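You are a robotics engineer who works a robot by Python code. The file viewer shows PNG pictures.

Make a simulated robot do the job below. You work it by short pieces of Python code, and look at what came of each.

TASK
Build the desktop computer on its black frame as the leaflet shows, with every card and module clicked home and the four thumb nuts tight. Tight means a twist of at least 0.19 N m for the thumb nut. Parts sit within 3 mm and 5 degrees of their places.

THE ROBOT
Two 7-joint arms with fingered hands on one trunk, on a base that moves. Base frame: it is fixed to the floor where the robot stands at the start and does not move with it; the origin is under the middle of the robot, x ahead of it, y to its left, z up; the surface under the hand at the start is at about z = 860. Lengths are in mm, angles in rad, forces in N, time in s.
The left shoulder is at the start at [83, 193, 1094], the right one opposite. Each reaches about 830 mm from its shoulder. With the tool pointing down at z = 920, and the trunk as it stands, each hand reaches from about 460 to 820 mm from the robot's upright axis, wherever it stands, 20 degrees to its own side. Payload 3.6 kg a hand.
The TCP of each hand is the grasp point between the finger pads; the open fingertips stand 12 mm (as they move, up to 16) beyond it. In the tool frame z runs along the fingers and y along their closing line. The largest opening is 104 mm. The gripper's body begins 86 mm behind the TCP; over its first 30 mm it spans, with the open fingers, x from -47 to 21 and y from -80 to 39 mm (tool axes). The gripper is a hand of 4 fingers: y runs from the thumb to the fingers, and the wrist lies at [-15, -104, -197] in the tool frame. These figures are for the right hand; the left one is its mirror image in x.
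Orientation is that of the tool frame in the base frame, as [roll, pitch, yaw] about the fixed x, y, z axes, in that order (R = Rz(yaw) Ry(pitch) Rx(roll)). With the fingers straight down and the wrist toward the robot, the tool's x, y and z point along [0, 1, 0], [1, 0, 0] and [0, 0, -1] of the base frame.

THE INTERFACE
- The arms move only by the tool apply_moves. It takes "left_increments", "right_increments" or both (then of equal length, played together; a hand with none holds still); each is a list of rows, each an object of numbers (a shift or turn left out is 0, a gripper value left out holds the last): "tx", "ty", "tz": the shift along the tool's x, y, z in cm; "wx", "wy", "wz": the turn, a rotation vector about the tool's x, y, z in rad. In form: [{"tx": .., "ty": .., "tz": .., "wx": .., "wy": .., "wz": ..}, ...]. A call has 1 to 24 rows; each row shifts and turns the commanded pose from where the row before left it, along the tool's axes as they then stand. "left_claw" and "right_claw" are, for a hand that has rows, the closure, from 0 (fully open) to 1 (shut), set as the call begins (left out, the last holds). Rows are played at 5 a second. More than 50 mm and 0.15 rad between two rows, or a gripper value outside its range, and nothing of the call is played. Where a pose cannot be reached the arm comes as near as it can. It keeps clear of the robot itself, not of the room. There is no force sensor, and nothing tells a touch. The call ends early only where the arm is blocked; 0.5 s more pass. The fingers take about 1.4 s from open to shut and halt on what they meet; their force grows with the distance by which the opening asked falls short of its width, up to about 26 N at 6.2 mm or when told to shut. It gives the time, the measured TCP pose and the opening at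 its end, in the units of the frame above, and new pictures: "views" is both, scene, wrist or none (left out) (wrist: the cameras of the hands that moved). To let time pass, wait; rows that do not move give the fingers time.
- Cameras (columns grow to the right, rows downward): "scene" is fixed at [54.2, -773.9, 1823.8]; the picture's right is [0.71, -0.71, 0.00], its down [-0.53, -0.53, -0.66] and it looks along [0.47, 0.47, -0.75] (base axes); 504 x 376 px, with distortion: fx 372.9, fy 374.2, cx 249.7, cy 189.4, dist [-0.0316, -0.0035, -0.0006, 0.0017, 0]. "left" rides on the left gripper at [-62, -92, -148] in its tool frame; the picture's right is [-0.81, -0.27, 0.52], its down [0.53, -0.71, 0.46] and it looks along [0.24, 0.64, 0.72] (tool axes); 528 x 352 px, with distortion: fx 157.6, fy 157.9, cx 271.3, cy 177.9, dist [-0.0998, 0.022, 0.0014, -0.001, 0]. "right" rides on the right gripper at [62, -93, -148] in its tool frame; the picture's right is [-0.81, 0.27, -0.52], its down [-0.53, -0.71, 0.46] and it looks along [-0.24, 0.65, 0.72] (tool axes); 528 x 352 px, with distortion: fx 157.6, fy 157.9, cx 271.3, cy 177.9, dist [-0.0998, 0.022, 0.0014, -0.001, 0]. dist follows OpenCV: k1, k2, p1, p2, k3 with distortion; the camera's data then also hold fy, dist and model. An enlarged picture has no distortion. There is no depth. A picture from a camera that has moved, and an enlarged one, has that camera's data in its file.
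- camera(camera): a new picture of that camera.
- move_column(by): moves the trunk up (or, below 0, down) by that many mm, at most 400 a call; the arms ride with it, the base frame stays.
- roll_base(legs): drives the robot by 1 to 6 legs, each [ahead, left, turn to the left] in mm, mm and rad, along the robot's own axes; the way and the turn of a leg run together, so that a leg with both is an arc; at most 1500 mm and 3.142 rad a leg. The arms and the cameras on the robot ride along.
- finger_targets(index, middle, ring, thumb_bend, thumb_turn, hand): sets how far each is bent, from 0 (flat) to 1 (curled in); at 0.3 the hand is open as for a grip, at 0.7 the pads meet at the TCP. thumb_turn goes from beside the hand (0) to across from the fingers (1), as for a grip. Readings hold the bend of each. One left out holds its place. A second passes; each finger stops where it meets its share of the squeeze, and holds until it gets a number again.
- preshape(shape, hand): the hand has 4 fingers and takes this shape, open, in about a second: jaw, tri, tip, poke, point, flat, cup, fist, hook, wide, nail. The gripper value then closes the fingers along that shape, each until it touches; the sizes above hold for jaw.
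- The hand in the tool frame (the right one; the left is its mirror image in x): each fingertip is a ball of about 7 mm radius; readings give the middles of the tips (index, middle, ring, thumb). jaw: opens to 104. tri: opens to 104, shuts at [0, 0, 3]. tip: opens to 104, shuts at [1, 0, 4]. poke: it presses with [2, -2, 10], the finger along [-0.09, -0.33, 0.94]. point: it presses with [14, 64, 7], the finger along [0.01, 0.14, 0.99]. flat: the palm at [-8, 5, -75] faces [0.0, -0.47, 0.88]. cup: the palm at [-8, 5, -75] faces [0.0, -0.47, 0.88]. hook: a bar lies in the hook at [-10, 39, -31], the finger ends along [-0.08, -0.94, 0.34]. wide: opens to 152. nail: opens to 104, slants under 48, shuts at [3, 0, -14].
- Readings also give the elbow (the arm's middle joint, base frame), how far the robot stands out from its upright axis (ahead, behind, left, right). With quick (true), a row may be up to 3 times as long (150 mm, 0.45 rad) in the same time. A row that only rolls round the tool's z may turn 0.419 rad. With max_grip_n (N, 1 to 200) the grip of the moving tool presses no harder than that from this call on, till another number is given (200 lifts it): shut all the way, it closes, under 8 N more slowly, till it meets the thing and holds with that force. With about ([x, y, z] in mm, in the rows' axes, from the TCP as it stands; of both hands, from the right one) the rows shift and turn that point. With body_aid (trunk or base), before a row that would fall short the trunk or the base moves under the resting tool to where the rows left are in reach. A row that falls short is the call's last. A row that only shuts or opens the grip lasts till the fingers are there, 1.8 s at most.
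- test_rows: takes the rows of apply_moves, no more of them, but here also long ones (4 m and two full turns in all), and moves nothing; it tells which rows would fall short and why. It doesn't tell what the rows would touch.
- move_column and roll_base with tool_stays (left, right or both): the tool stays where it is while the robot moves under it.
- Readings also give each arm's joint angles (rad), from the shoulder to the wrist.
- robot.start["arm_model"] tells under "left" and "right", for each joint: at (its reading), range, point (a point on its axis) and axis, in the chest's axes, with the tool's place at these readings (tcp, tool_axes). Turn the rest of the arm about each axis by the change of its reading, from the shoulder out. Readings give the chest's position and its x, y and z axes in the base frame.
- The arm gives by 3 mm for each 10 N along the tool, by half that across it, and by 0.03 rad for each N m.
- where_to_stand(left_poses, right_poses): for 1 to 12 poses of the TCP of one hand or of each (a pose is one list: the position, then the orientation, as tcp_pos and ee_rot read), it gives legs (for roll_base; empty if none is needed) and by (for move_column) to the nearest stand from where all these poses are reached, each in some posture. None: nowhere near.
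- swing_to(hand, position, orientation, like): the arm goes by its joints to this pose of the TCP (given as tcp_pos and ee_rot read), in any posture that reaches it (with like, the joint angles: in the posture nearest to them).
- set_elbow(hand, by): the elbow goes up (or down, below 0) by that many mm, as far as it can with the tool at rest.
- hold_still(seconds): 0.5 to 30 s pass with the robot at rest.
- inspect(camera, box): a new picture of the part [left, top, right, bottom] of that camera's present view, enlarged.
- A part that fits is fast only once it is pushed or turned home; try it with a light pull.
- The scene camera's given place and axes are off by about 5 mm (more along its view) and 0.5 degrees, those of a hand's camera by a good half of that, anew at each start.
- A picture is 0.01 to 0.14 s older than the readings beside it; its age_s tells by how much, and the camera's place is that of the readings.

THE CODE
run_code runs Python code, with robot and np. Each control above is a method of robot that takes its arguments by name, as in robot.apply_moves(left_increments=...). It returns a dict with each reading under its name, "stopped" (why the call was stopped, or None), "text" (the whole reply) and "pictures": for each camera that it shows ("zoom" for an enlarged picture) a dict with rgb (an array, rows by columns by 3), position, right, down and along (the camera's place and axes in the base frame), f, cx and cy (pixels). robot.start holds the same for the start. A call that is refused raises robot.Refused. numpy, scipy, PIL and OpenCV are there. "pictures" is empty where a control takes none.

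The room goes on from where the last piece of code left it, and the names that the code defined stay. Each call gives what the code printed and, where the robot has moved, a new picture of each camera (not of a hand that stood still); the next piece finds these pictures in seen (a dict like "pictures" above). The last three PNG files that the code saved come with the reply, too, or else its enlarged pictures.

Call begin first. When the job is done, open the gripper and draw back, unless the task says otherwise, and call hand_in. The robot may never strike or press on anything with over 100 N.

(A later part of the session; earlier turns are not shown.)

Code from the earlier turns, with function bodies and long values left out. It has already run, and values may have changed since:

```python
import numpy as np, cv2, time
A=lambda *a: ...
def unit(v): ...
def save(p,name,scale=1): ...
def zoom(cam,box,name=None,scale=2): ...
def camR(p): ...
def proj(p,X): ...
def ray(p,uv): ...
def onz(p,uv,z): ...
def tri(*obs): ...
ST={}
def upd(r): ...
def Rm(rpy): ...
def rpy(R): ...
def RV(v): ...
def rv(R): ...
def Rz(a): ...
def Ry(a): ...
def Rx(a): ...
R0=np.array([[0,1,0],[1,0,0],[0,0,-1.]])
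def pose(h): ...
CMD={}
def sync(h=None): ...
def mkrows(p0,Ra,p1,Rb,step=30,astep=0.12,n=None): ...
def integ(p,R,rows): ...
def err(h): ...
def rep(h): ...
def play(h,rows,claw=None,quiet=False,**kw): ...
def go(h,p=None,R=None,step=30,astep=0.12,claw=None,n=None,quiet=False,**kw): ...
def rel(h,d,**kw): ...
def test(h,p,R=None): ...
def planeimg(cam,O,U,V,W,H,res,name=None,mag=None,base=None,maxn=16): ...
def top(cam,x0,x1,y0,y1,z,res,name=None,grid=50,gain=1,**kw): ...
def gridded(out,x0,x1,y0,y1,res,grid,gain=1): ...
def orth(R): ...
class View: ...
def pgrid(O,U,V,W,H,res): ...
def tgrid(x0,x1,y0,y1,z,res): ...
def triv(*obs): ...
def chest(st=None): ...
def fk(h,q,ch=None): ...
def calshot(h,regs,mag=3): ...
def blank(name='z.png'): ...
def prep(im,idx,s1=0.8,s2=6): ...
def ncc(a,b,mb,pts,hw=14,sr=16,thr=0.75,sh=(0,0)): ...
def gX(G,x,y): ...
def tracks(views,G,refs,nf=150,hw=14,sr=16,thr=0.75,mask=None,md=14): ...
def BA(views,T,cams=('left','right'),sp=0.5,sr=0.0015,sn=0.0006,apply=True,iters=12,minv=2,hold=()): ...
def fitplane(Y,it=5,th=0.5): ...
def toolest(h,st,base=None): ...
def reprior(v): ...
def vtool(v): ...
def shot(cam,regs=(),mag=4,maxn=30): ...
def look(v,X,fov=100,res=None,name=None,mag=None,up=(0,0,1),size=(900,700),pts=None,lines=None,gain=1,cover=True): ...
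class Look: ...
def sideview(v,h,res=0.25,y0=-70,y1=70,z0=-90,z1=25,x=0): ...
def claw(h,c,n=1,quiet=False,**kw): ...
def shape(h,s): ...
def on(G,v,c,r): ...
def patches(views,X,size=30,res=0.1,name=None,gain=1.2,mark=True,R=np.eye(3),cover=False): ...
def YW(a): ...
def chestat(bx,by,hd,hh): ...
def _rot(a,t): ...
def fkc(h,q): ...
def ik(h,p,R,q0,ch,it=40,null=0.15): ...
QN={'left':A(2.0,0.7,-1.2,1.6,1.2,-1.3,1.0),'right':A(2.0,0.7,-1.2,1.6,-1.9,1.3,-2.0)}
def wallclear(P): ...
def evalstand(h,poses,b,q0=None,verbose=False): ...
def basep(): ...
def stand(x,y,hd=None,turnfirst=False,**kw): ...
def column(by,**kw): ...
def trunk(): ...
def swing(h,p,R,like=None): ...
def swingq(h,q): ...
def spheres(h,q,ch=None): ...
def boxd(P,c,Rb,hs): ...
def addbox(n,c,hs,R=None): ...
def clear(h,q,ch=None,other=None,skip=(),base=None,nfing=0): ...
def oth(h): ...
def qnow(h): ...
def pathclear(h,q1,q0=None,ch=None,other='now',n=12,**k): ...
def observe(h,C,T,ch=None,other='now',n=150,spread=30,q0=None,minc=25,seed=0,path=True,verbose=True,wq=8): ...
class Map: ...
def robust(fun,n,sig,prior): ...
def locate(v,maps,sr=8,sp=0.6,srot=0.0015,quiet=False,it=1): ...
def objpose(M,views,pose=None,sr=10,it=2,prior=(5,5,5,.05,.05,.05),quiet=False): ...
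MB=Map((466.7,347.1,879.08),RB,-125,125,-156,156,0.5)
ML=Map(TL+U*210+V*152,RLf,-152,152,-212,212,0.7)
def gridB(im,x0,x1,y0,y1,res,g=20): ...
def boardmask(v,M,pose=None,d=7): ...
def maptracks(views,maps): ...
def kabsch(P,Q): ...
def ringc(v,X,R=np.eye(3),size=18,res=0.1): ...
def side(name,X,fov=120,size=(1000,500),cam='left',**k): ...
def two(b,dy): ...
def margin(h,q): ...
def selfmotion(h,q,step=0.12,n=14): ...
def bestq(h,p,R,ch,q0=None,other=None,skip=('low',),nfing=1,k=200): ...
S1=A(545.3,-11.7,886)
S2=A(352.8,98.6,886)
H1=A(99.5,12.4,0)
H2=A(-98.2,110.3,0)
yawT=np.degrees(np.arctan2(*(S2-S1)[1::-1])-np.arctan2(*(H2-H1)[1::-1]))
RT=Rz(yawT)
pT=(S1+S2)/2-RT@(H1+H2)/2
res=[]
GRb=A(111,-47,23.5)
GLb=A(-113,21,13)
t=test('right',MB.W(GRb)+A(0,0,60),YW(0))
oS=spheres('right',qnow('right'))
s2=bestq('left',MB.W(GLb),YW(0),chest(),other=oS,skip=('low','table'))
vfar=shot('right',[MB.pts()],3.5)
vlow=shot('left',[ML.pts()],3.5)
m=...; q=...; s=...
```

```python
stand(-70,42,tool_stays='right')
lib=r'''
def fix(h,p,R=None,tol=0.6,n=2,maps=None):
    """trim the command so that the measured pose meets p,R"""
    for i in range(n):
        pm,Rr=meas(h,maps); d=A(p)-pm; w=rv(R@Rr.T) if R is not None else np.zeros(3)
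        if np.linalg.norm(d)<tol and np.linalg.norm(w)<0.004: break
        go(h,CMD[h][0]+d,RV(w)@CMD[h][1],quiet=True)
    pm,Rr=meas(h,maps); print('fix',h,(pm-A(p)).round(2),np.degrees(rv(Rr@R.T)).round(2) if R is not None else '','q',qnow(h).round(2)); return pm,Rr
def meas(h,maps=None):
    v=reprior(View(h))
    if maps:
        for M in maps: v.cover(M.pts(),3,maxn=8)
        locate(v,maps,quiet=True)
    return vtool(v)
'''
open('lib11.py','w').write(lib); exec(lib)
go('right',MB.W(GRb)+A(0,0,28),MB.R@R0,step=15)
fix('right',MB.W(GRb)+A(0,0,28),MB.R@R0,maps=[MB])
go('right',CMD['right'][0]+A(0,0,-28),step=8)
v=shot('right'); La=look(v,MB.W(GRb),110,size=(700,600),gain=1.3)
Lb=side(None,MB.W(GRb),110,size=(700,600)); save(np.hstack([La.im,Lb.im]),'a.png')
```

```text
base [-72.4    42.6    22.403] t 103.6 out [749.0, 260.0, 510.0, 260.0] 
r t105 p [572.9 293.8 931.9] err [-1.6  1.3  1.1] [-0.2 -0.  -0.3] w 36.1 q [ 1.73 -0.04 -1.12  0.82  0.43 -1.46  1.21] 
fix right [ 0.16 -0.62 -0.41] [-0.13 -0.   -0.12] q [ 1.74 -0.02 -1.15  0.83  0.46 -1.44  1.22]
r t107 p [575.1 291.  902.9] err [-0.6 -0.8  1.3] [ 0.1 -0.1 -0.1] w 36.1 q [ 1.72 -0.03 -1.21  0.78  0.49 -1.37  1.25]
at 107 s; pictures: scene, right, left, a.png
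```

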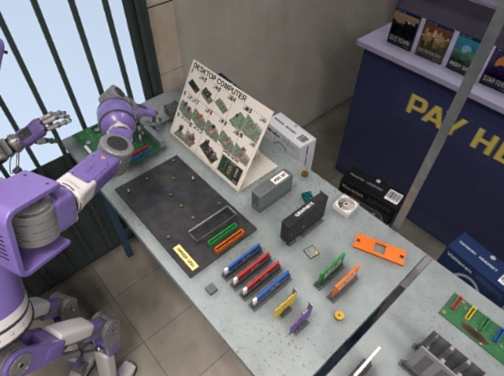

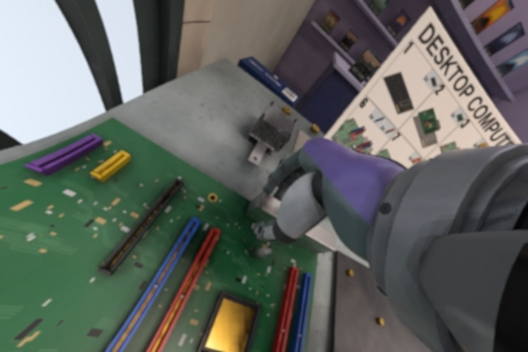

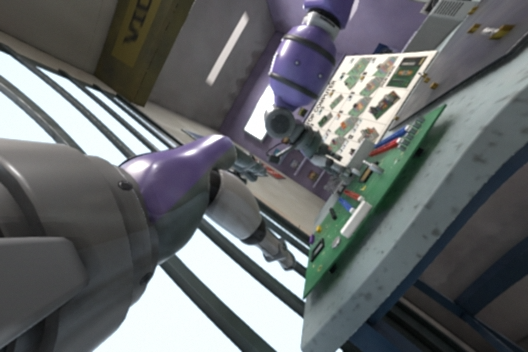

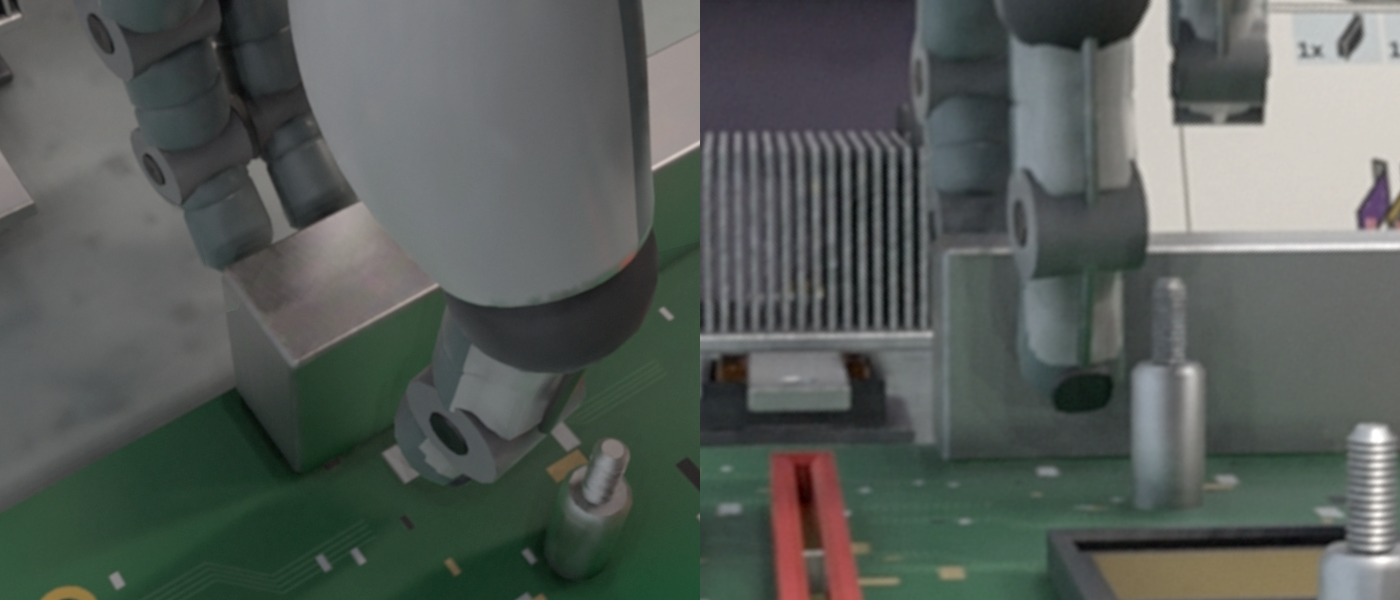

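```python
shape('left','tri'); claw('left',0.72)
oS=spheres('right',qnow('right'))
s=bestq('left',MB.W(GLb)+A(-10,0,70),MB.R@R0,chest(),other=oS); print(s); pc=pathclear('left',s[1]); print(pc)
if pc[0]>10:
    swing('left',MB.W(GLb)+A(-10,0,70),MB.R@R0,s[1]); print(ST['left_elbow'],clear('left',qnow('left'),other=oS))
    go('left',MB.W(GLb)+A(0,0,30),step=15); print(ST['left_elbow'],clear('left',qnow('left'),other=oS,skip=('low','table')))
```

```text
left tri w 102.1 [[-8.2, 58.1, 3.1], [8.8, 59.5, 4.0], [25.0, -7.3, -52.0], [0.0, -60.5, 2.7]] 
left claw 0.72 w 26.8 [[-8.4, 18.0, 3.9], [8.4, 18.8, 2.6], [25.5, -7.1, -56.7], [0.2, -17.0, 2.9]] [0.61, 0.61, 0.96, 0.6, 1.0] 
(np.float64(55.2148065128184), array([ 1.029,  0.469, -0.282,  2.053,  0.7  , -1.73 ,  0.15 ]), np.float64(0.2772288862725516), (np.float64(55.2148065128184), 'other'))
(np.float64(21.303958341104043), 'low')
l t112 p [344.3 374.1 963. ] err [-0.7  0.   0.7] [-0.1  0.2 -0.2] w 29.8 q [ 1.09  0.61 -0.42  2.05  0.8  -1.62  0.27] 
[14.8, 466.2, 996.0] (np.float64(39.08180828218245), 'low')
l t113 p [354.2 374.6 922.6] err [-0.8  0.5  0.3] [-0.1  0.2 -0.2] w 29.8 q [ 1.02  0.6  -0.45  1.99  0.74 -1.52  0.23] 
[5.3, 457.5, 982.4] (np.float64(55.92531667429455), 'wall')
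at 113 s; pictures: scene, left
```

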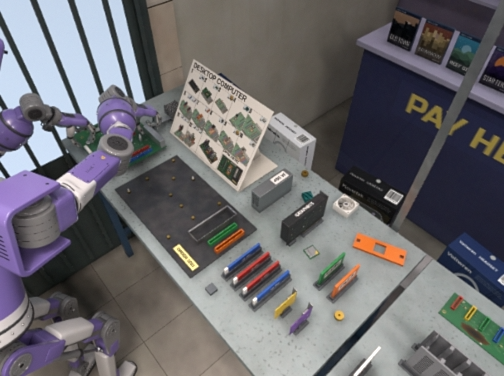

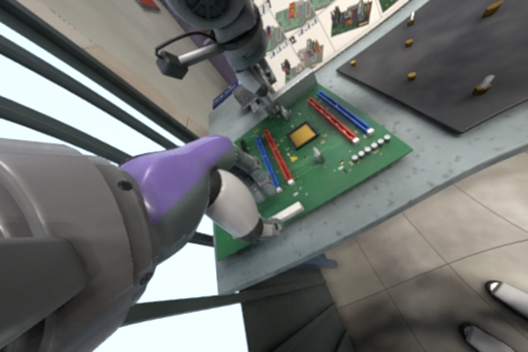

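```python
fix('left',MB.W(GLb)+A(0,0,16),MB.R@R0,maps=[MB]) if go('left',MB.W(GLb)+A(0,0,16),step=10) else None
rel('left',(0,0,-16),step=6)
v=shot('left'); La=look(v,MB.W(GLb),100,size=(600,500),gain=1.3)
claw('left',1.0,max_grip_n=15); claw('left',1.0,n=3); rep('left')
v=shot('left'); Lb=look(v,MB.W(GLb),100,size=(600,500),gain=1.3)
v=shot('right'); Lc=look(v,MB.W(GLb),100,size=(600,500),gain=1.3)
save(np.hstack([La.im,Lb.im,Lc.im]),'a.png')
```

```text
l t114 p [354.3 374.1 907.9] err [-0.7  0.  -0.4] [-0.1  0.2 -0.2] w 29.8 q [ 1.    0.6  -0.46  1.98  0.72 -1.48  0.22] 
fix left [0.16 0.21 0.23] [ 0.03 -0.39  0.28] q [ 0.99  0.6  -0.45  1.99  0.71 -1.47  0.22]
l t116 p [354.9 374.4 892. ] err [ 0.4 -0.2  0.1] [0.1 0.  0. ] w 29.8 q [ 0.96  0.6  -0.46  1.97  0.69 -1.43  0.21] 
left claw 1.0 w 4.9 [[-8.2, 6.6, 3.6], [9.0, 7.5, 3.9], [25.8, -7.7, -61.9], [-0.3, -11.2, 1.5]] [0.69, 0.7, 0.99, 0.66, 1.0] 
left claw 1.0 w 5.0 [[-8.2, 6.6, 3.6], [8.1, 8.1, 2.7], [25.1, -4.8, -65.4], [-0.3, -11.2, 1.5]] [0.69, 0.7, 1.0, 0.66, 1.0] 
l t119 p [355.2 374.2 891.9] err [ 0.7 -0.4 -0. ] [-0.  -0.1  0. ] w 5.0 q [ 0.96  0.6  -0.46  1.97  0.69 -1.42  0.21] 
<string>:53: RuntimeWarning: overflow encountered in cast
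at 119 s; pictures: scene, left, a.png
```

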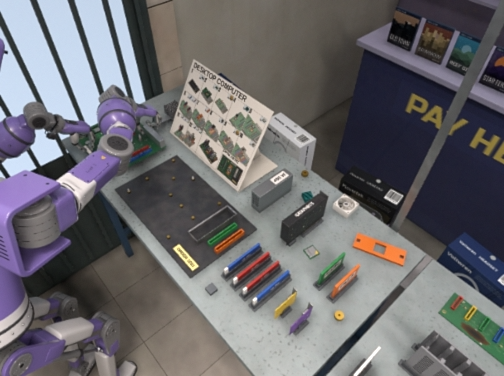

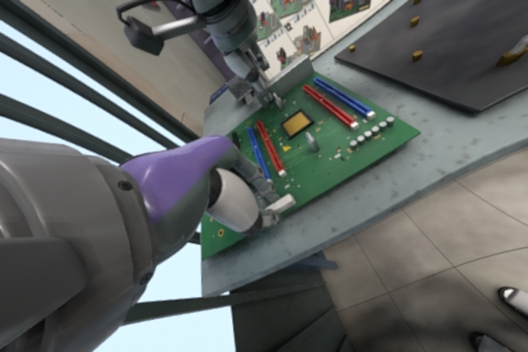

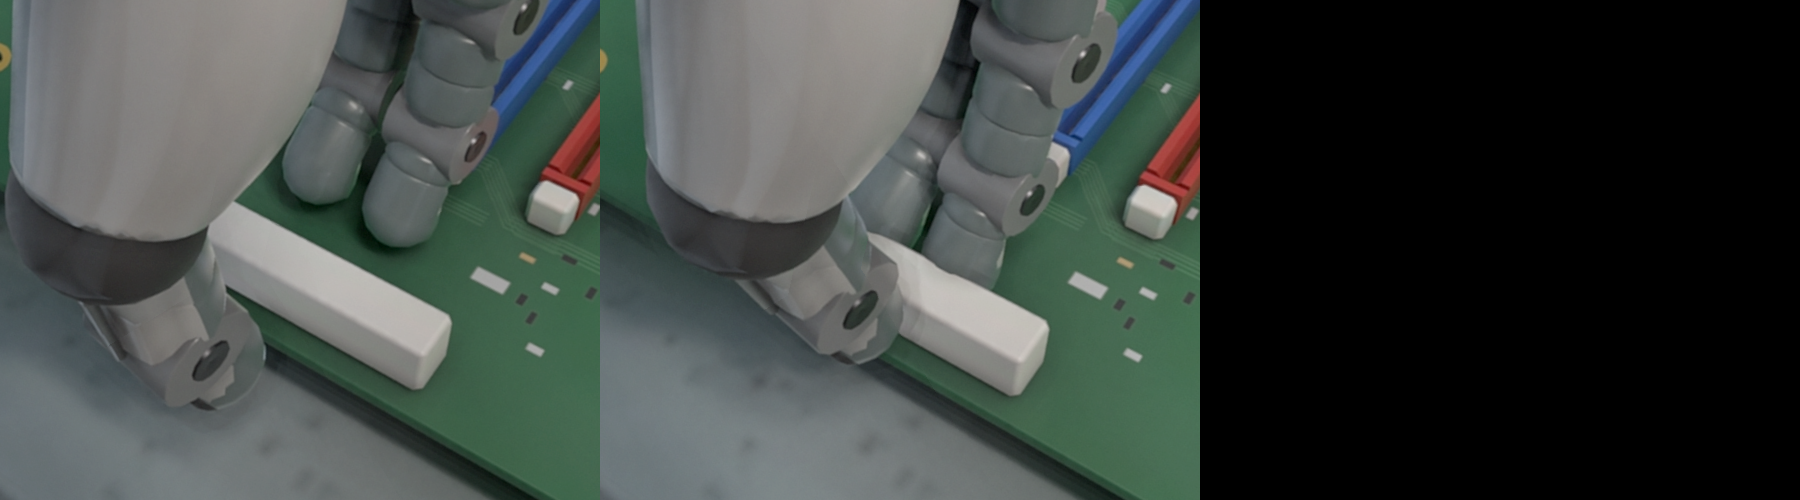

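```python
claw('left',0.76)
go('left',CMD['left'][0]+A(0.5,0,-2.2),MB.R@Ry(-9)@MB.R.T@CMD['left'][1],astep=0.06)
claw('left',1.0,max_grip_n=18); claw('left',1.0,n=3); rep('left')
claw('right',1.0,max_grip_n=22); claw('right',1.0,n=3); rep('right')
vL=shot('left',[MB.pts()],4); Lb=look(vL,MB.W(GLb),100,size=(600,500),gain=1.3)
vR=shot('right',[MB.pts()],4); Lc=look(vR,MB.W(GRb),100,size=(600,500),gain=1.3)
save(np.hstack([Lb.im,Lc.im]),'a.png')
objpose(MB,[vL]);objpose(MB,[vR]);
```

```text
left claw 0.76 w 27.1 [[-8.9, 19.1, 4.6], [9.8, 19.5, 4.3], [25.4, -6.4, -56.9], [-0.2, -19.0, 1.6]] [0.6, 0.61, 0.96, 0.59, 1.0] 
l t121 p [354.7 375.4 890.7] err [-0.3  0.8  1. ] [-0.1  0.2  0.1] w 27.3 q [ 0.82  0.63 -0.4   2.04  0.65 -1.24  0.21] 
left claw 1.0 w 6.6 [[-8.0, 7.9, 4.1], [9.3, 8.1, 3.6], [25.2, -6.7, -56.5], [-0.3, -12.3, 2.8]] [0.69, 0.7, 0.96, 0.66, 1.0] 
left claw 1.0 w 4.5 [[-9.8, 8.0, 4.2], [8.3, 7.4, 3.1], [25.2, -5.0, -64.6], [0.4, -12.2, 2.2]] [0.7, 0.7, 1.0, 0.66, 1.0] 
l t123 p [354.9 375.5 890.8] err [-0.1  0.9  1.1] [0.  0.3 0.1] w 4.5 q [ 0.83  0.63 -0.4   2.04  0.65 -1.24  0.21] 
right claw 1.0 w 17.6 [[8.3, 14.0, 4.6], [-8.5, 14.9, 3.9], [-25.0, -7.2, -56.4], [0.2, -21.1, 3.0]] [0.64, 0.64, 0.95, 0.6, 1.0] 
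right claw 1.0 w 14.7 [[6.9, 13.0, 4.4], [-10.3, 13.4, 4.6], [-25.2, -6.0, -62.4], [0.9, -18.2, 3.2]] [0.65, 0.66, 1.0, 0.62, 1.0] 
r t126 p [575.3 291.3 903. ] err [-0.4 -0.5  1.4] [ 0.  -0.1 -0. ] w 14.7 q [ 1.72 -0.03 -1.21  0.78  0.48 -1.37  1.25] 
obj n [171] inl 160 e0.74 p [464.54 346.45 878.76] rot [-0.09 -0.04  0.27] sd [0.05 0.01 0.03] [0.02 0.02 0.01]
obj n [133] inl 114 e1.00 p [464.99 346.14 879.5 ] rot [0.03 0.04 0.27] sd [0.01 0.02 0.05] [0.03 0.05 0.01]
at 126 s; pictures: scene, right, left, a.png
```

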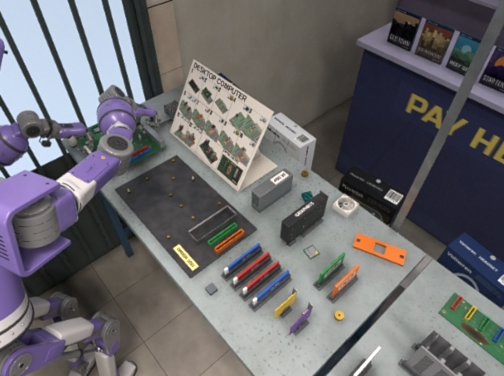

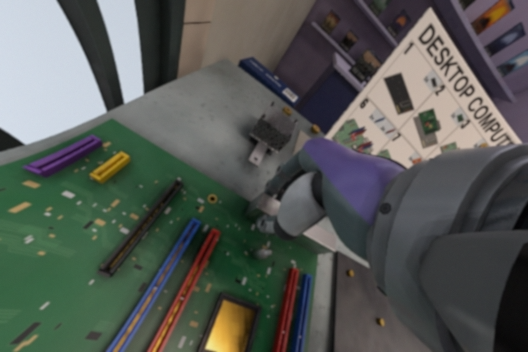

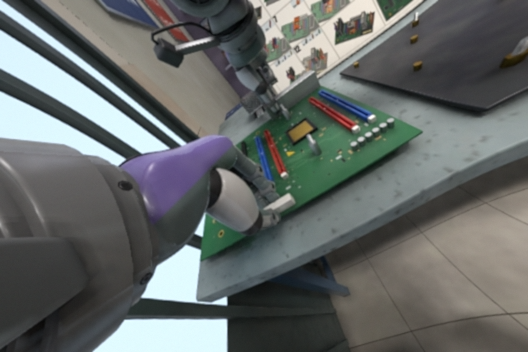

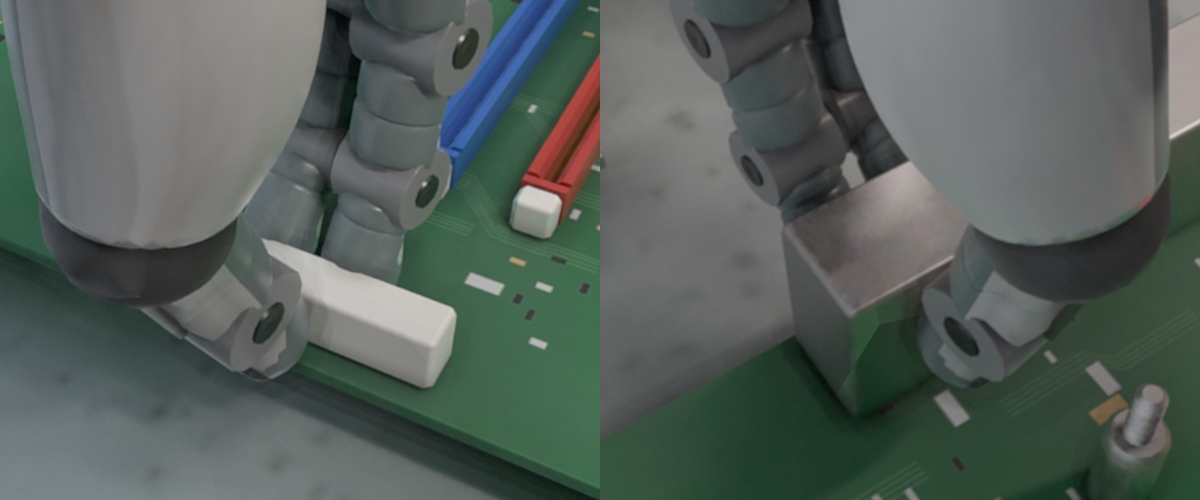

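```python
lib=r'''
def both(d=(0,0,0),w=(0,0,0),about=None,n=None,step=10,quiet=False,**kw):
    d=A(d); Q=RV(w); n=n or max(1,int(np.ceil(np.linalg.norm(d)/step))); rows={}
    about=(CMD['left'][0]+CMD['right'][0])/2 if about is None else A(about)
    for h in ('left','right'):
        p,R=CMD[h]; rows[h]=mkrows(p,R,about+Q@(p-about)+d,Q@R,n=n)
    for i in range(0,n,24):
        r=upd(robot.apply_moves(left_increments=rows['left'][i:i+24],right_increments=rows['right'][i:i+24],**kw))
        if r['stopped']: print('STOPPED',r['stopped']); sync(); break
        for h in rows: CMD[h]=integ(*CMD[h],rows[h][i:i+24])
    if not quiet: rep('left'); rep('right')
    return r
'''
open('lib12.py','w').write(lib); exec(lib)
PB0=(MB.p.copy(),MB.R.copy())
bp=objpose(MB,[vL,vR])
both((0,0,6),n=3)
def boardnow(guess,mag=3.5):
    vL=shot('left',[MB.pts(guess)],mag); vR=shot('right',[MB.pts(guess)],mag)
    a=objpose(MB,[vL],guess,sr=14); b=objpose(MB,[vR],guess,sr=14)
    print(ST['left_fingertips'],ST['right_fingertips'])
    return ((a[0]+b[0])/2,orth(a[1]+b[1])),vL,vR
bp,vL,vR=boardnow((bp[0]+A(0,0,5),bp[1]))
blank()
```

```text
obj n [172, 131] inl 284 e1.15 p [464.96 346.29 878.77] rot [ 0.03 -0.23  0.23] sd [0.01 0.01 0.02] [0.02 0.02 0.01]
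l t127 p [356.1 374.3 895. ] err [ 1.1 -0.3 -0.7] [-0.   0.4  0.1] w 3.5 q [ 0.84  0.63 -0.4   2.05  0.65 -1.26  0.21] 
r t127 p [575.6 291.2 906.4] err [-0.1 -0.6 -1.2] [-0.1 -0.  -0.1] w 14.3 q [ 1.73 -0.03 -1.21  0.79  0.49 -1.38  1.25] 
obj n [166] inl 158 e0.62 p [464.63 345.55 883.23] rot [-0.69  0.21  0.32] sd [0.05 0.01 0.03] [0.02 0.02 0.01]
obj n [135] inl 112 e1.00 p [465.07 345.16 883.41] rot [-0.66  0.26  0.33] sd [0.01 0.02 0.04] [0.03 0.05 0.01]
[[-8.8, 7.0, 3.6], [6.0, 7.4, 4.2], [24.3, -4.5, -65.5], [-1.6, -12.7, 3.1]] [[6.9, 13.0, 4.4], [-10.3, 13.4, 4.6], [-25.2, -4.8, -64.8], [0.9, -18.2, 3.2]]
at 127 s; pictures: scene, right, left, z.png
```

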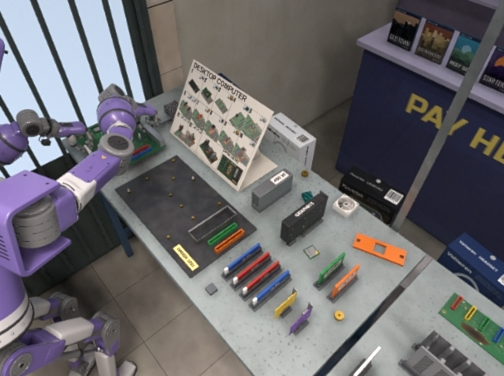

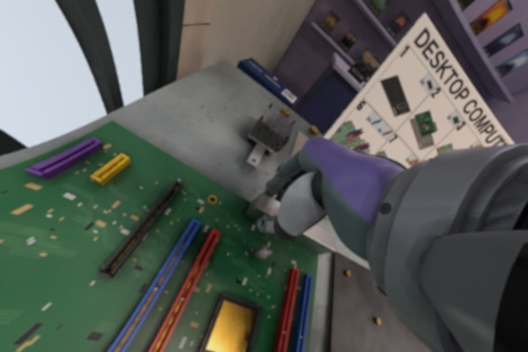

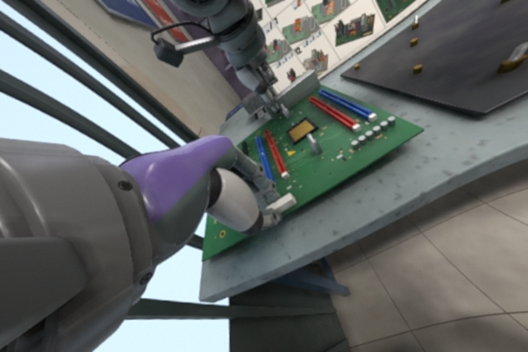

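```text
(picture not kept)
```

```python
both((0,0,6),n=2)
bp,vL,vR=boardnow((bp[0]+A(0,0,6),bp[1]))
upd(robot.hold_still(seconds=2))
bp,vL,vR=boardnow(bp); print(ST['clock'],ST['left_width'],ST['right_width'])
Lb=look(vL,MB.W(GLb,bp),100,size=(600,500),gain=1.3);Lc=look(vR,MB.W(GRb,bp),100,size=(600,500),gain=1.3)
save(np.hstack([Lb.im,Lc.im]),'a.png')
```

```text
l t127 p [355.3 374.9 899.7] err [ 0.3  0.3 -2. ] [-0.   0.3 -0. ] w 3.6 q [ 0.85  0.64 -0.4   2.06  0.66 -1.27  0.21] 
r t127 p [574.5 291.7 913.2] err [-1.2 -0.1 -0.4] [ 0.  -0.  -0.1] w 13.4 q [ 1.73 -0.02 -1.2   0.8   0.49 -1.4   1.25] 
obj n [166] inl 159 e0.59 p [464.95 346.18 889.09] rot [ 0.16 -0.18  0.43] sd [0.05 0.01 0.03] [0.02 0.02 0.01]
obj n [135] inl 114 e0.97 p [464.74 345.65 889.14] rot [ 0.17 -0.1   0.41] sd [0.01 0.02 0.04] [0.03 0.05 0.01]
[[-8.8, 7.0, 3.6], [6.0, 7.4, 4.2], [24.3, -4.5, -65.5], [-1.6, -12.7, 3.1]] [[6.9, 13.0, 4.4], [-10.3, 13.4, 4.6], [-25.1, -4.6, -65.7], [-0.5, -17.2, 3.3]]
obj n [166] inl 161 e0.64 p [464.94 346.01 888.61] rot [ 0.25 -0.27  0.68] sd [0.04 0.01 0.03] [0.02 0.02 0.01]
obj n [134] inl 113 e0.95 p [464.48 345.34 888.68] rot [ 0.19 -0.19  0.64] sd [0.01 0.02 0.05] [0.03 0.05 0.01]
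[[-8.8, 7.0, 3.6], [7.2, 7.3, 3.6], [24.3, -4.5, -65.5], [-1.8, -11.9, 2.2]] [[9.6, 13.0, 3.2], [-10.3, 13.4, 4.6], [-25.1, -4.6, -65.7], [-0.5, -17.2, 3.3]]
129.3 3.0 13.1
at 129 s; pictures: scene, right, left, a.png
```

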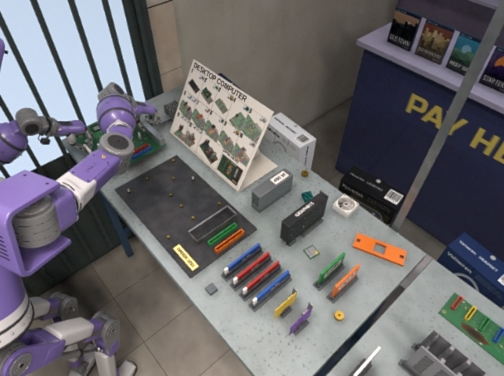

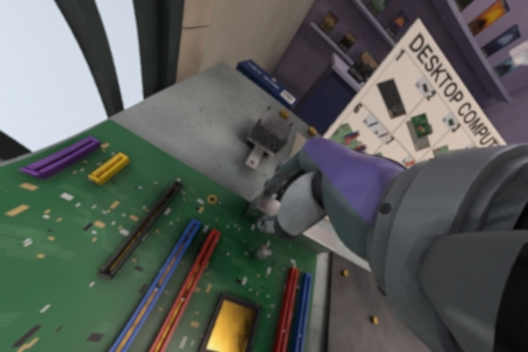

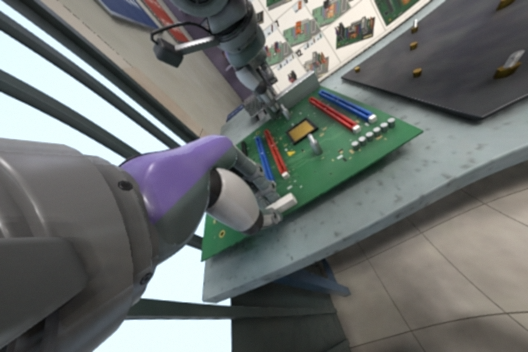

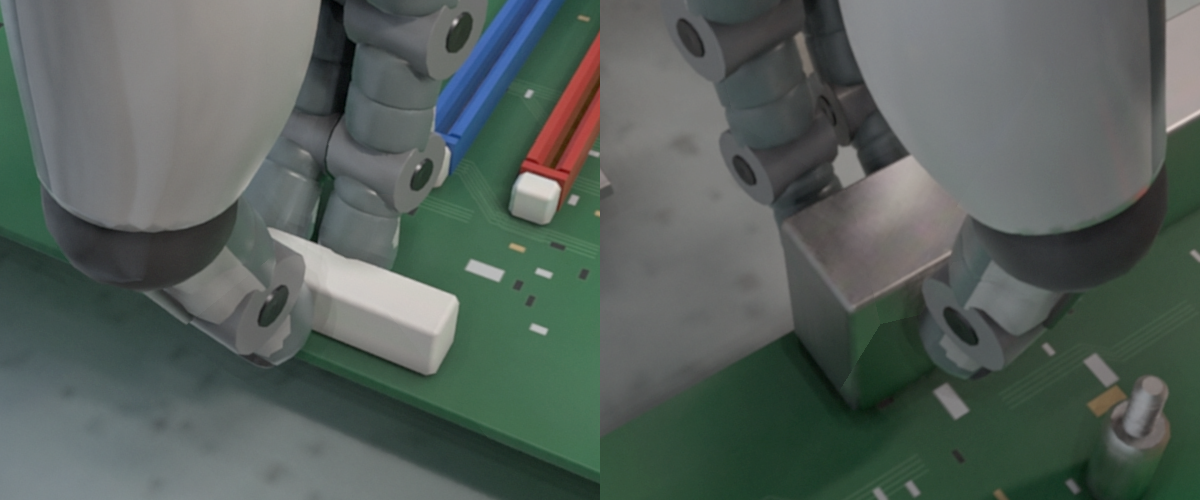

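```python
def tipsin(h,v,bp):
    p,R=vtool(v); tips=A(ST[h+'_fingertips'])@R.T+p
    return ((tips-bp[0])@bp[1])[[0,1,3]].round(1).tolist()
a=objpose(MB,[vL],bp,quiet=True); b=objpose(MB,[vR],bp,quiet=True)
print(tipsin('left',vL,a)); print(tipsin('right',vR,b))
d=pT+A(0,0,18)-bp[0]; print(d)
r=robot.test_rows(left_increments=mkrows(*CMD['left'],CMD['left'][0]+d,CMD['left'][1],n=12),right_increments=mkrows(*CMD['right'],CMD['right'][0]+d,CMD['right'][1],n=12)); print(r['text'])
```

```text
[[-103.5, 14.6, 9.7], [-103.1, 30.5, 9.7], [-122.3, 21.7, 8.2]]
[[126.5, -38.4, 20.2], [126.6, -58.3, 18.9], [96.2, -48.1, 20.3]]
[ -20.018 -363.42     7.254]
every row is in reach
left fingertips at the last pose, as now bent (base frame): [[342.0, 2.0, 907.0], [343.0, 18.0, 907.0], [322.0, 37.0, 975.0], [324.0, 10.0, 905.0]]
right fingertips at the last pose, as now bent (base frame): [[568.0, -63.0, 918.0], [567.0, -82.0, 918.0], [549.0, -96.0, 988.0], [537.0, -71.0, 919.0]]
at 129 s; pictures: scene
```

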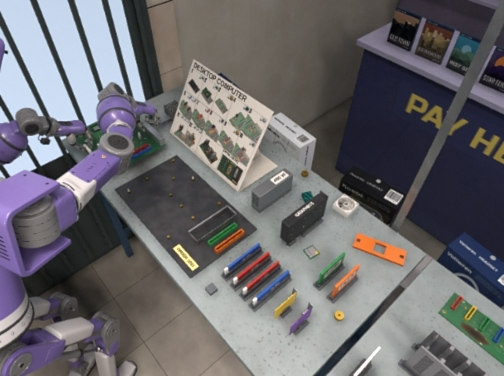

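```python
both((0,0,-5.5),n=2); bp=(bp[0]+A(0,0,-5.5),bp[1])
def chk(bp):
    vL=shot('left',[MB.pts(bp)],3.5); vR=shot('right',[MB.pts(bp)],3.5)
    a=objpose(MB,[vL],bp,sr=14); b=objpose(MB,[vR],bp,sr=14)
    pl,Rl=vtool(vL); pr,Rr=vtool(vR)
    print('t',ST['clock'],'w',ST['left_width'],ST['right_width'],'L',(Rl.T@(MB.W(GLb,a)-pl)).round(2),'R',(Rr.T@(MB.W(GRb,b)-pr)).round(2),tipsin('left',vL,a))
    return ((a[0]+b[0])/2,orth(a[1]+b[1])),vL,vR
bp,vL,vR=chk(bp)
for i in range(2):
    upd(robot.hold_still(seconds=2.5)); bp,vL,vR=chk(bp)
blank()
```

```text
l t130 p [355.  374.7 896. ] err [-0.   0.1 -0.2] [-0.1  0.3 -0. ] w 2.7 q [ 0.83  0.63 -0.4   2.05  0.65 -1.25  0.21] 
r t130 p [575.  291.4 906.5] err [-0.7 -0.4 -1.6] [ 0.  -0.1 -0.1] w 13.1 q [ 1.72 -0.03 -1.2   0.79  0.48 -1.38  1.25] 
obj n [166] inl 160 e0.63 p [464.3  345.44 883.31] rot [ 0.85 -0.37  0.8 ] sd [0.04 0.01 0.03] [0.02 0.02 0.01]
obj n [130] inl 110 e0.99 p [464.78 345.43 883.28] rot [ 0.95 -0.35  0.82] sd [0.01 0.02 0.05] [0.03 0.05 0.01]
t 130.2 w 2.7 13.1 L [-3.32 -2.11 -1.22] R [ 0.78 -2.46  0.19] [[-103.3, 15.4, 9.7], [-102.5, 30.2, 9.6], [-123.6, 21.3, 7.3]]
obj n [167] inl 162 e0.60 p [464.84 346.78 883.95] rot [ 0.64 -0.42  0.14] sd [0.05 0.01 0.03] [0.02 0.02 0.01]
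obj n [136] inl 116 e1.00 p [465.15 345.95 883.8 ] rot [ 0.55 -0.3   0.09] sd [0.01 0.02 0.04] [0.03 0.05 0.01]
t 132.7 w 4.3 13.2 L [-0.94 -1.32 -1.38] R [ 1.05 -2.43  0.18] [[-102.2, 12.3, 9.1], [-103.7, 31.9, 9.1], [-123.3, 22.0, 8.0]]
obj n [167] inl 159 e0.62 p [464.72 346.94 884.22] rot [ 1.11 -0.5   0.05] sd [0.05 0.01 0.03] [0.02 0.02 0.01]
obj n [131] inl 111 e0.96 p [464.9  346.47 883.83] rot [ 1.08 -0.45  0.12] sd [0.01 0.02 0.05] [0.03 0.05 0.01]
t 135.2 w 4.3 13.2 L [-0.73 -1.41 -1.4 ] R [ 1.23 -2.56  0.16] [[-102.7, 12.4, 10.0], [-103.6, 31.7, 9.0], [-123.2, 21.8, 8.0]]
at 135 s; pictures: scene, right, left, z.png
```

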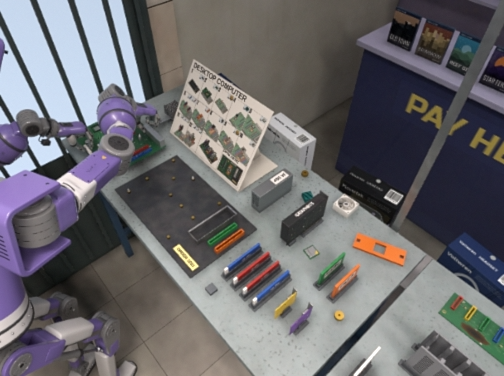

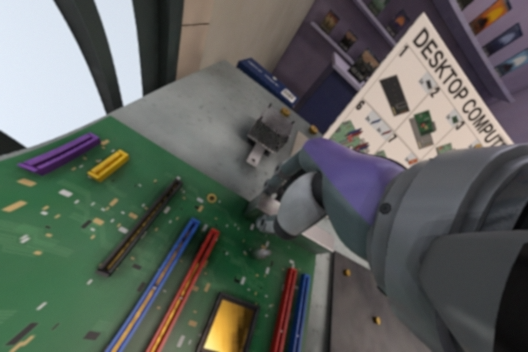

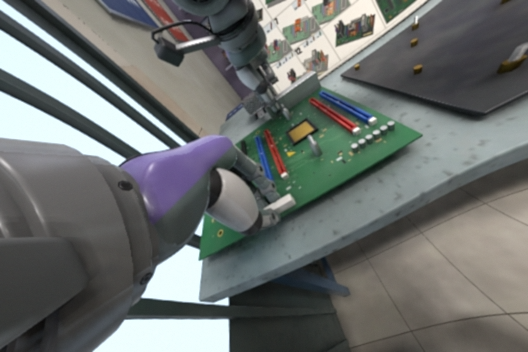

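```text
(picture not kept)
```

```python
both((0,0,22),n=3,quiet=True)
d=pT-bp[0]; d[2]=0
both(d*0.06,n=2,quiet=True) if False else None
# one smooth profile
n=18; s=(1-np.cos(np.linspace(0,np.pi,n+1)))/2
rows={h:sum([mkrows(CMD[h][0],CMD[h][1],CMD[h][0]+d*(s[i+1]-s[i]),CMD[h][1],n=1) for i in range(n)],[]) for h in ('left','right')}
r=upd(robot.apply_moves(left_increments=rows['left'],right_increments=rows['right'])); print(r['stopped'])
for h in rows: CMD[h]=integ(*CMD[h],rows[h]); rep(h)
bp,vL,vR=chk((bp[0]+d+A(0,0,22),bp[1]))
vL.cover(ML.pts(),3.5); locate(vL,[ML]); a=objpose(MB,[vL],bp)
print('H1-S1',MB.W(H1,a)-S1,'H2-S2',MB.W(H2,a)-S2)
blank()
```

```text
None
l t140 p [334.6  10.  919. ] err [-0.3 -0.2  0.8] [-0.1  0.2 -0. ] w 4.9 q [ 1.12 -0.08 -1.27  2.03 -0.01 -1.78  0.93] 
r t140 p [554.3 -71.8 932.1] err [-1.3  0.9  2. ] [-0.  -0.3 -0. ] w 13.0 q [ 1.42  1.16 -1.02  1.92  0.75 -1.36  1.18] 
obj n [169] inl 160 e0.63 p [444.32 -17.32 907.97] rot [ 1.46 -0.57  0.3 ] sd [0.05 0.01 0.03] [0.02 0.02 0.01]
obj n [133] inl 110 e1.00 p [444.65 -17.67 907.94] rot [ 1.34 -0.39  0.36] sd [0.01 0.02 0.05] [0.03 0.05 0.01]
t 140.2 w 4.9 13.0 L [-0.14 -1.85 -1.14] R [ 0.61 -2.22  0.55] [[-103.6, 13.1, 10.0], [-103.2, 31.5, 9.0], [-122.5, 21.3, 8.5]]
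loc left n [312] inl 309 e0.29 d [ 0.39 -0.61  0.38] [-0.06  0.03  0.05] sd [0.12 0.21 0.26]
obj n [169] inl 160 e0.63 p [444.61 -17.88 908.2 ] rot [ 1.39 -0.54  0.35] sd [0.05 0.01 0.03] [0.02 0.02 0.01]
H1-S1 [-0.654  0.571 23.44 ] H2-S2 [-0.019 -0.84  23.939]
at 140 s; pictures: scene, right, left, z.png
```

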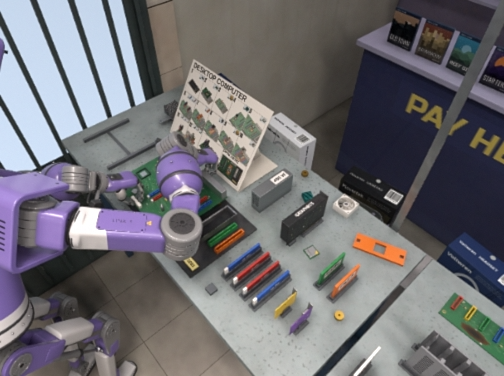

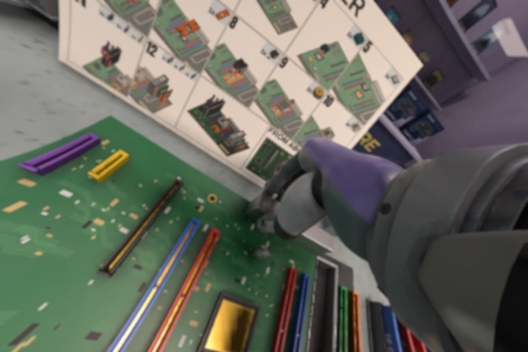

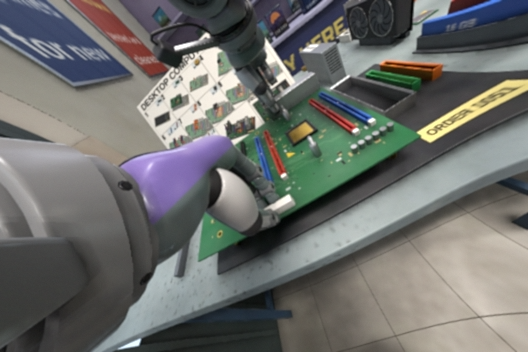

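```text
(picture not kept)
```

```python
def chk2(bp,show=True):
    out=[];vs_=[]
    for h in ('left','right'):
        v=shot(h,[MB.pts(bp),ML.pts()],3.5); locate(v,[ML]); a=objpose(MB,[v],bp,sr=14); out.append(a); vs_.append(v)
        print('  H1-S1',(MB.W(H1,a)-S1).round(2),'H2-S2',(MB.W(H2,a)-S2).round(2))
    bp=((out[0][0]+out[1][0])/2,orth(out[0][1]+out[1][1]))
    if show:
        a=look(vs_[1],MB.W(H1,out[1]),30,size=(500,400),mag=6,gain=1.5).draw(pts=[S1]); b=look(vs_[0],MB.W(H2,out[0]),30,size=(500,400),mag=6,gain=1.5).draw(pts=[S2])
        save(np.hstack([b,a]),'a.png')
    return bp,vs_
def boardto(bp,z,n=3):
    t=A(pT[0],pT[1],z); both(t-bp[0],rv(RT@bp[1].T),about=bp[0],n=n); return (t,RT)
bp=boardto(a,891.5,4)
bp,vv=chk2(bp)
```

```text
l t142 p [335.2  11.1 903.4] err [-0.   0.1  1.3] [ 0.2 -0.1  0.1] w 4.9 q [ 1.2  -0.02 -1.36  2.02  0.06 -1.71  1.07] 
r t142 p [555.8 -71.9 914.7] err [0.1 0.6 1.2] [-0.1 -0.3 -0.2] w 13.0 q [ 1.4   1.13 -1.04  1.89  0.72 -1.37  1.19] 
loc left n [336] inl 334 e0.26 d [ 0.33 -0.48  0.22] [-0.05  0.03  0.05] sd [0.11 0.19 0.23]
obj n [169] inl 159 e0.65 p [444.91 -17.78 890.93] rot [ 0.1  -0.06  0.12] sd [0.05 0.01 0.03] [0.02 0.02 0.01]
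  H1-S1 [-0.32  0.3   5.05] H2-S2 [ 0.74 -0.37  5.03]
loc right n [295] inl 289 e0.50 d [-0.63 -0.16  0.03] [ 0.06 -0.03  0.03] sd [0.05 0.07 0.1 ]
obj n [132] inl 109 e1.03 p [445.15 -17.83 890.55] rot [ 0.18 -0.08  0.16] sd [0.01 0.02 0.05] [0.03 0.05 0.01]
  H1-S1 [-0.09  0.31  4.74] H2-S2 [ 0.91 -0.47  4.76]
at 141 s; pictures: scene, right, left, a.png
```

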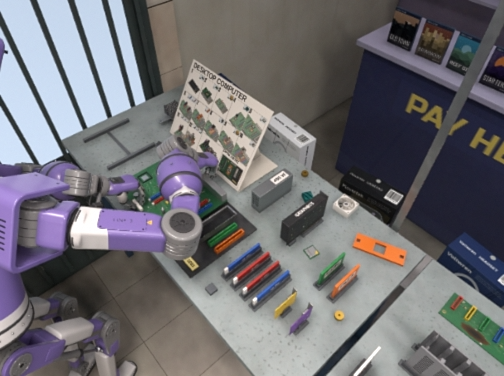

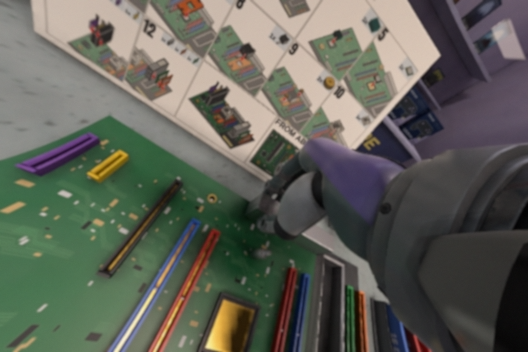

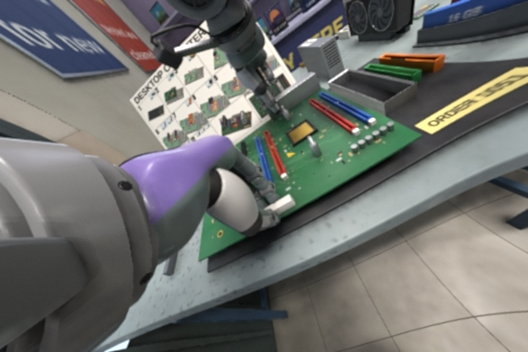

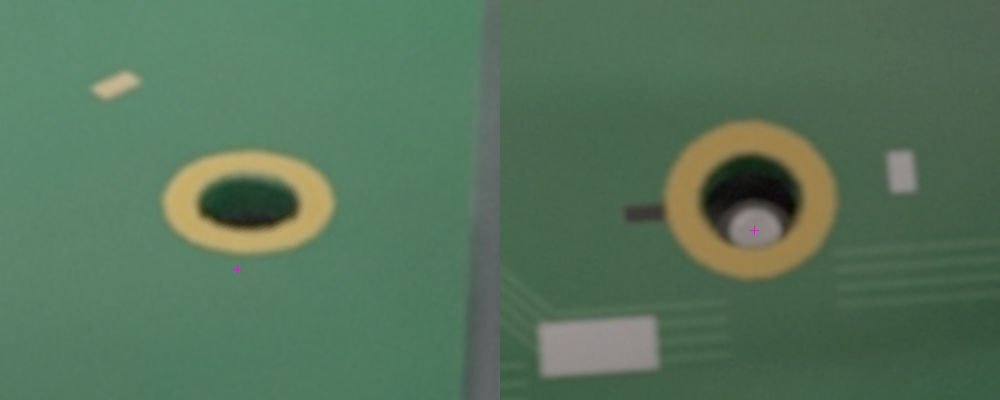

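```python
both((-0.3,0,-7),n=4)
bp,vv=chk2((bp[0]+A(0,0,-7),bp[1]))
```

```text
l t143 p [335.4  11.2 896.6] err [0.5 0.2 1.5] [0.1 0.1 0.2] w 4.9 q [ 1.19 -0.01 -1.36  2.01  0.05 -1.7   1.07] 
r t143 p [554.8 -71.9 907.3] err [-0.6  0.6  0.8] [-0.1 -0.3 -0.2] w 12.9 q [ 1.39  1.13 -1.05  1.88  0.7  -1.35  1.19] 
loc left n [341] inl 339 e0.28 d [ 0.1  -0.13  0.05] [-0.04  0.03  0.02] sd [0.11 0.18 0.22]
obj n [165] inl 156 e0.67 p [444.59 -17.53 883.72] rot [ 0.37 -0.13  0.08] sd [0.05 0.01 0.04] [0.02 0.02 0.01]
  H1-S1 [-0.63  0.46 -1.97] H2-S2 [ 0.52 -0.04 -1.79]
loc right n [281] inl 274 e0.52 d [0.16 0.43 0.68] [ 0.06 -0.01 -0.02] sd [0.05 0.07 0.11]
obj n [126] inl 108 e0.99 p [444.84 -17.56 883.58] rot [ 0.41 -0.07  0.11] sd [0.01 0.02 0.05] [0.03 0.05 0.01]
  H1-S1 [-0.39  0.49 -2.22] H2-S2 [ 0.7  -0.12 -1.75]
at 143 s; pictures: scene, right, left, a.png
```

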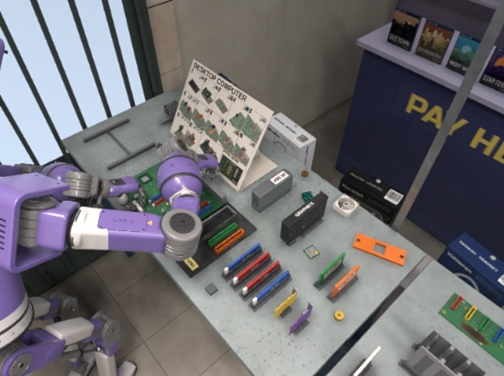

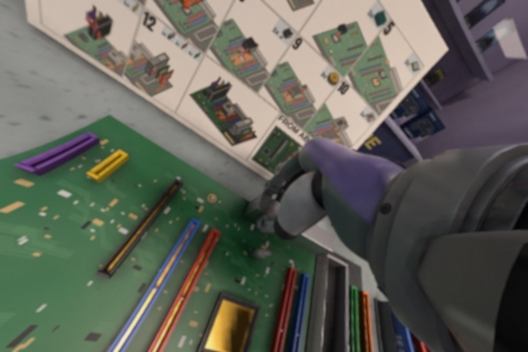

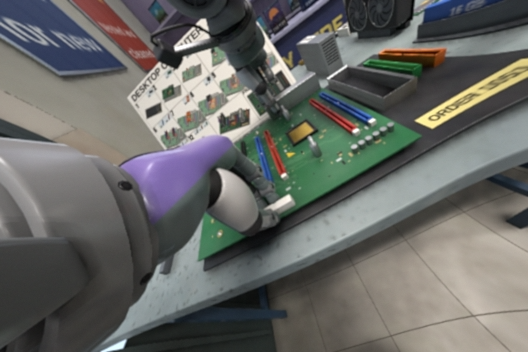

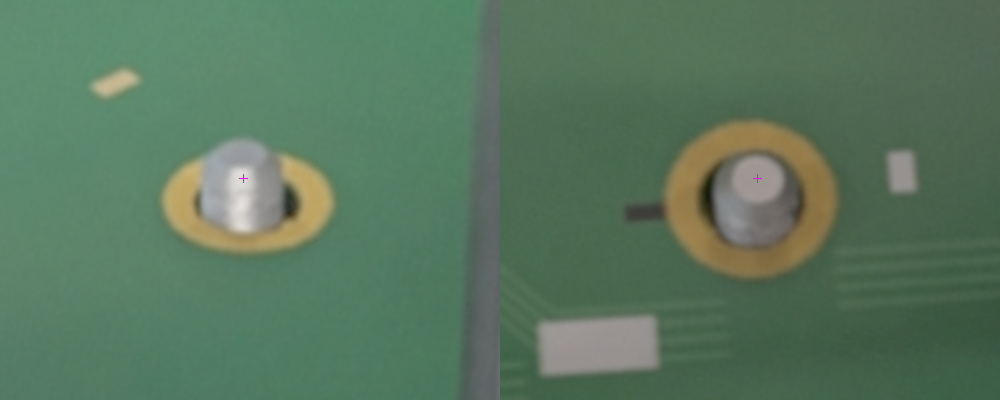

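```python
both((0,0,-7.5),n=4)
bp,vv=chk2((A(bp[0][0],bp[0][1],877.9),RT))
```

```text
l t144 p [334.5  10.7 891. ] err [-0.4 -0.3  3.4] [ 0.1 -0.2  0.2] w 4.9 q [ 1.18 -0.01 -1.37  2.    0.04 -1.68  1.07] 
r t144 p [556.3 -72.8 903.5] err [ 0.9 -0.3  4.5] [ 0.  -0.4 -0.2] w 12.9 q [ 1.38  1.13 -1.05  1.88  0.69 -1.34  1.2 ] 
loc left n [343] inl 340 e0.31 d [ 0.51 -0.74  0.98] [-0.01  0.09  0.05] sd [0.12 0.18 0.22]
obj n [162] inl 154 e0.66 p [444.73 -18.08 880.39] rot [-0.02 -0.02  0.11] sd [0.05 0.01 0.04] [0.02 0.02 0.01]
  H1-S1 [-0.5  -0.03 -5.59] H2-S2 [ 0.59 -0.64 -5.69]
loc right n [277] inl 272 e0.49 d [-0.09  0.01  0.17] [ 0.02  0.02 -0.04] sd [0.04 0.07 0.11]
obj n [126] inl 109 e0.97 p [444.84 -17.98 880.21] rot [ 0.04 -0.01  0.09] sd [0.01 0.02 0.05] [0.03 0.05 0.01]
  H1-S1 [-0.39  0.05 -5.77] H2-S2 [ 0.72 -0.51 -5.72]
at 144 s; pictures: scene, right, left, a.png
```

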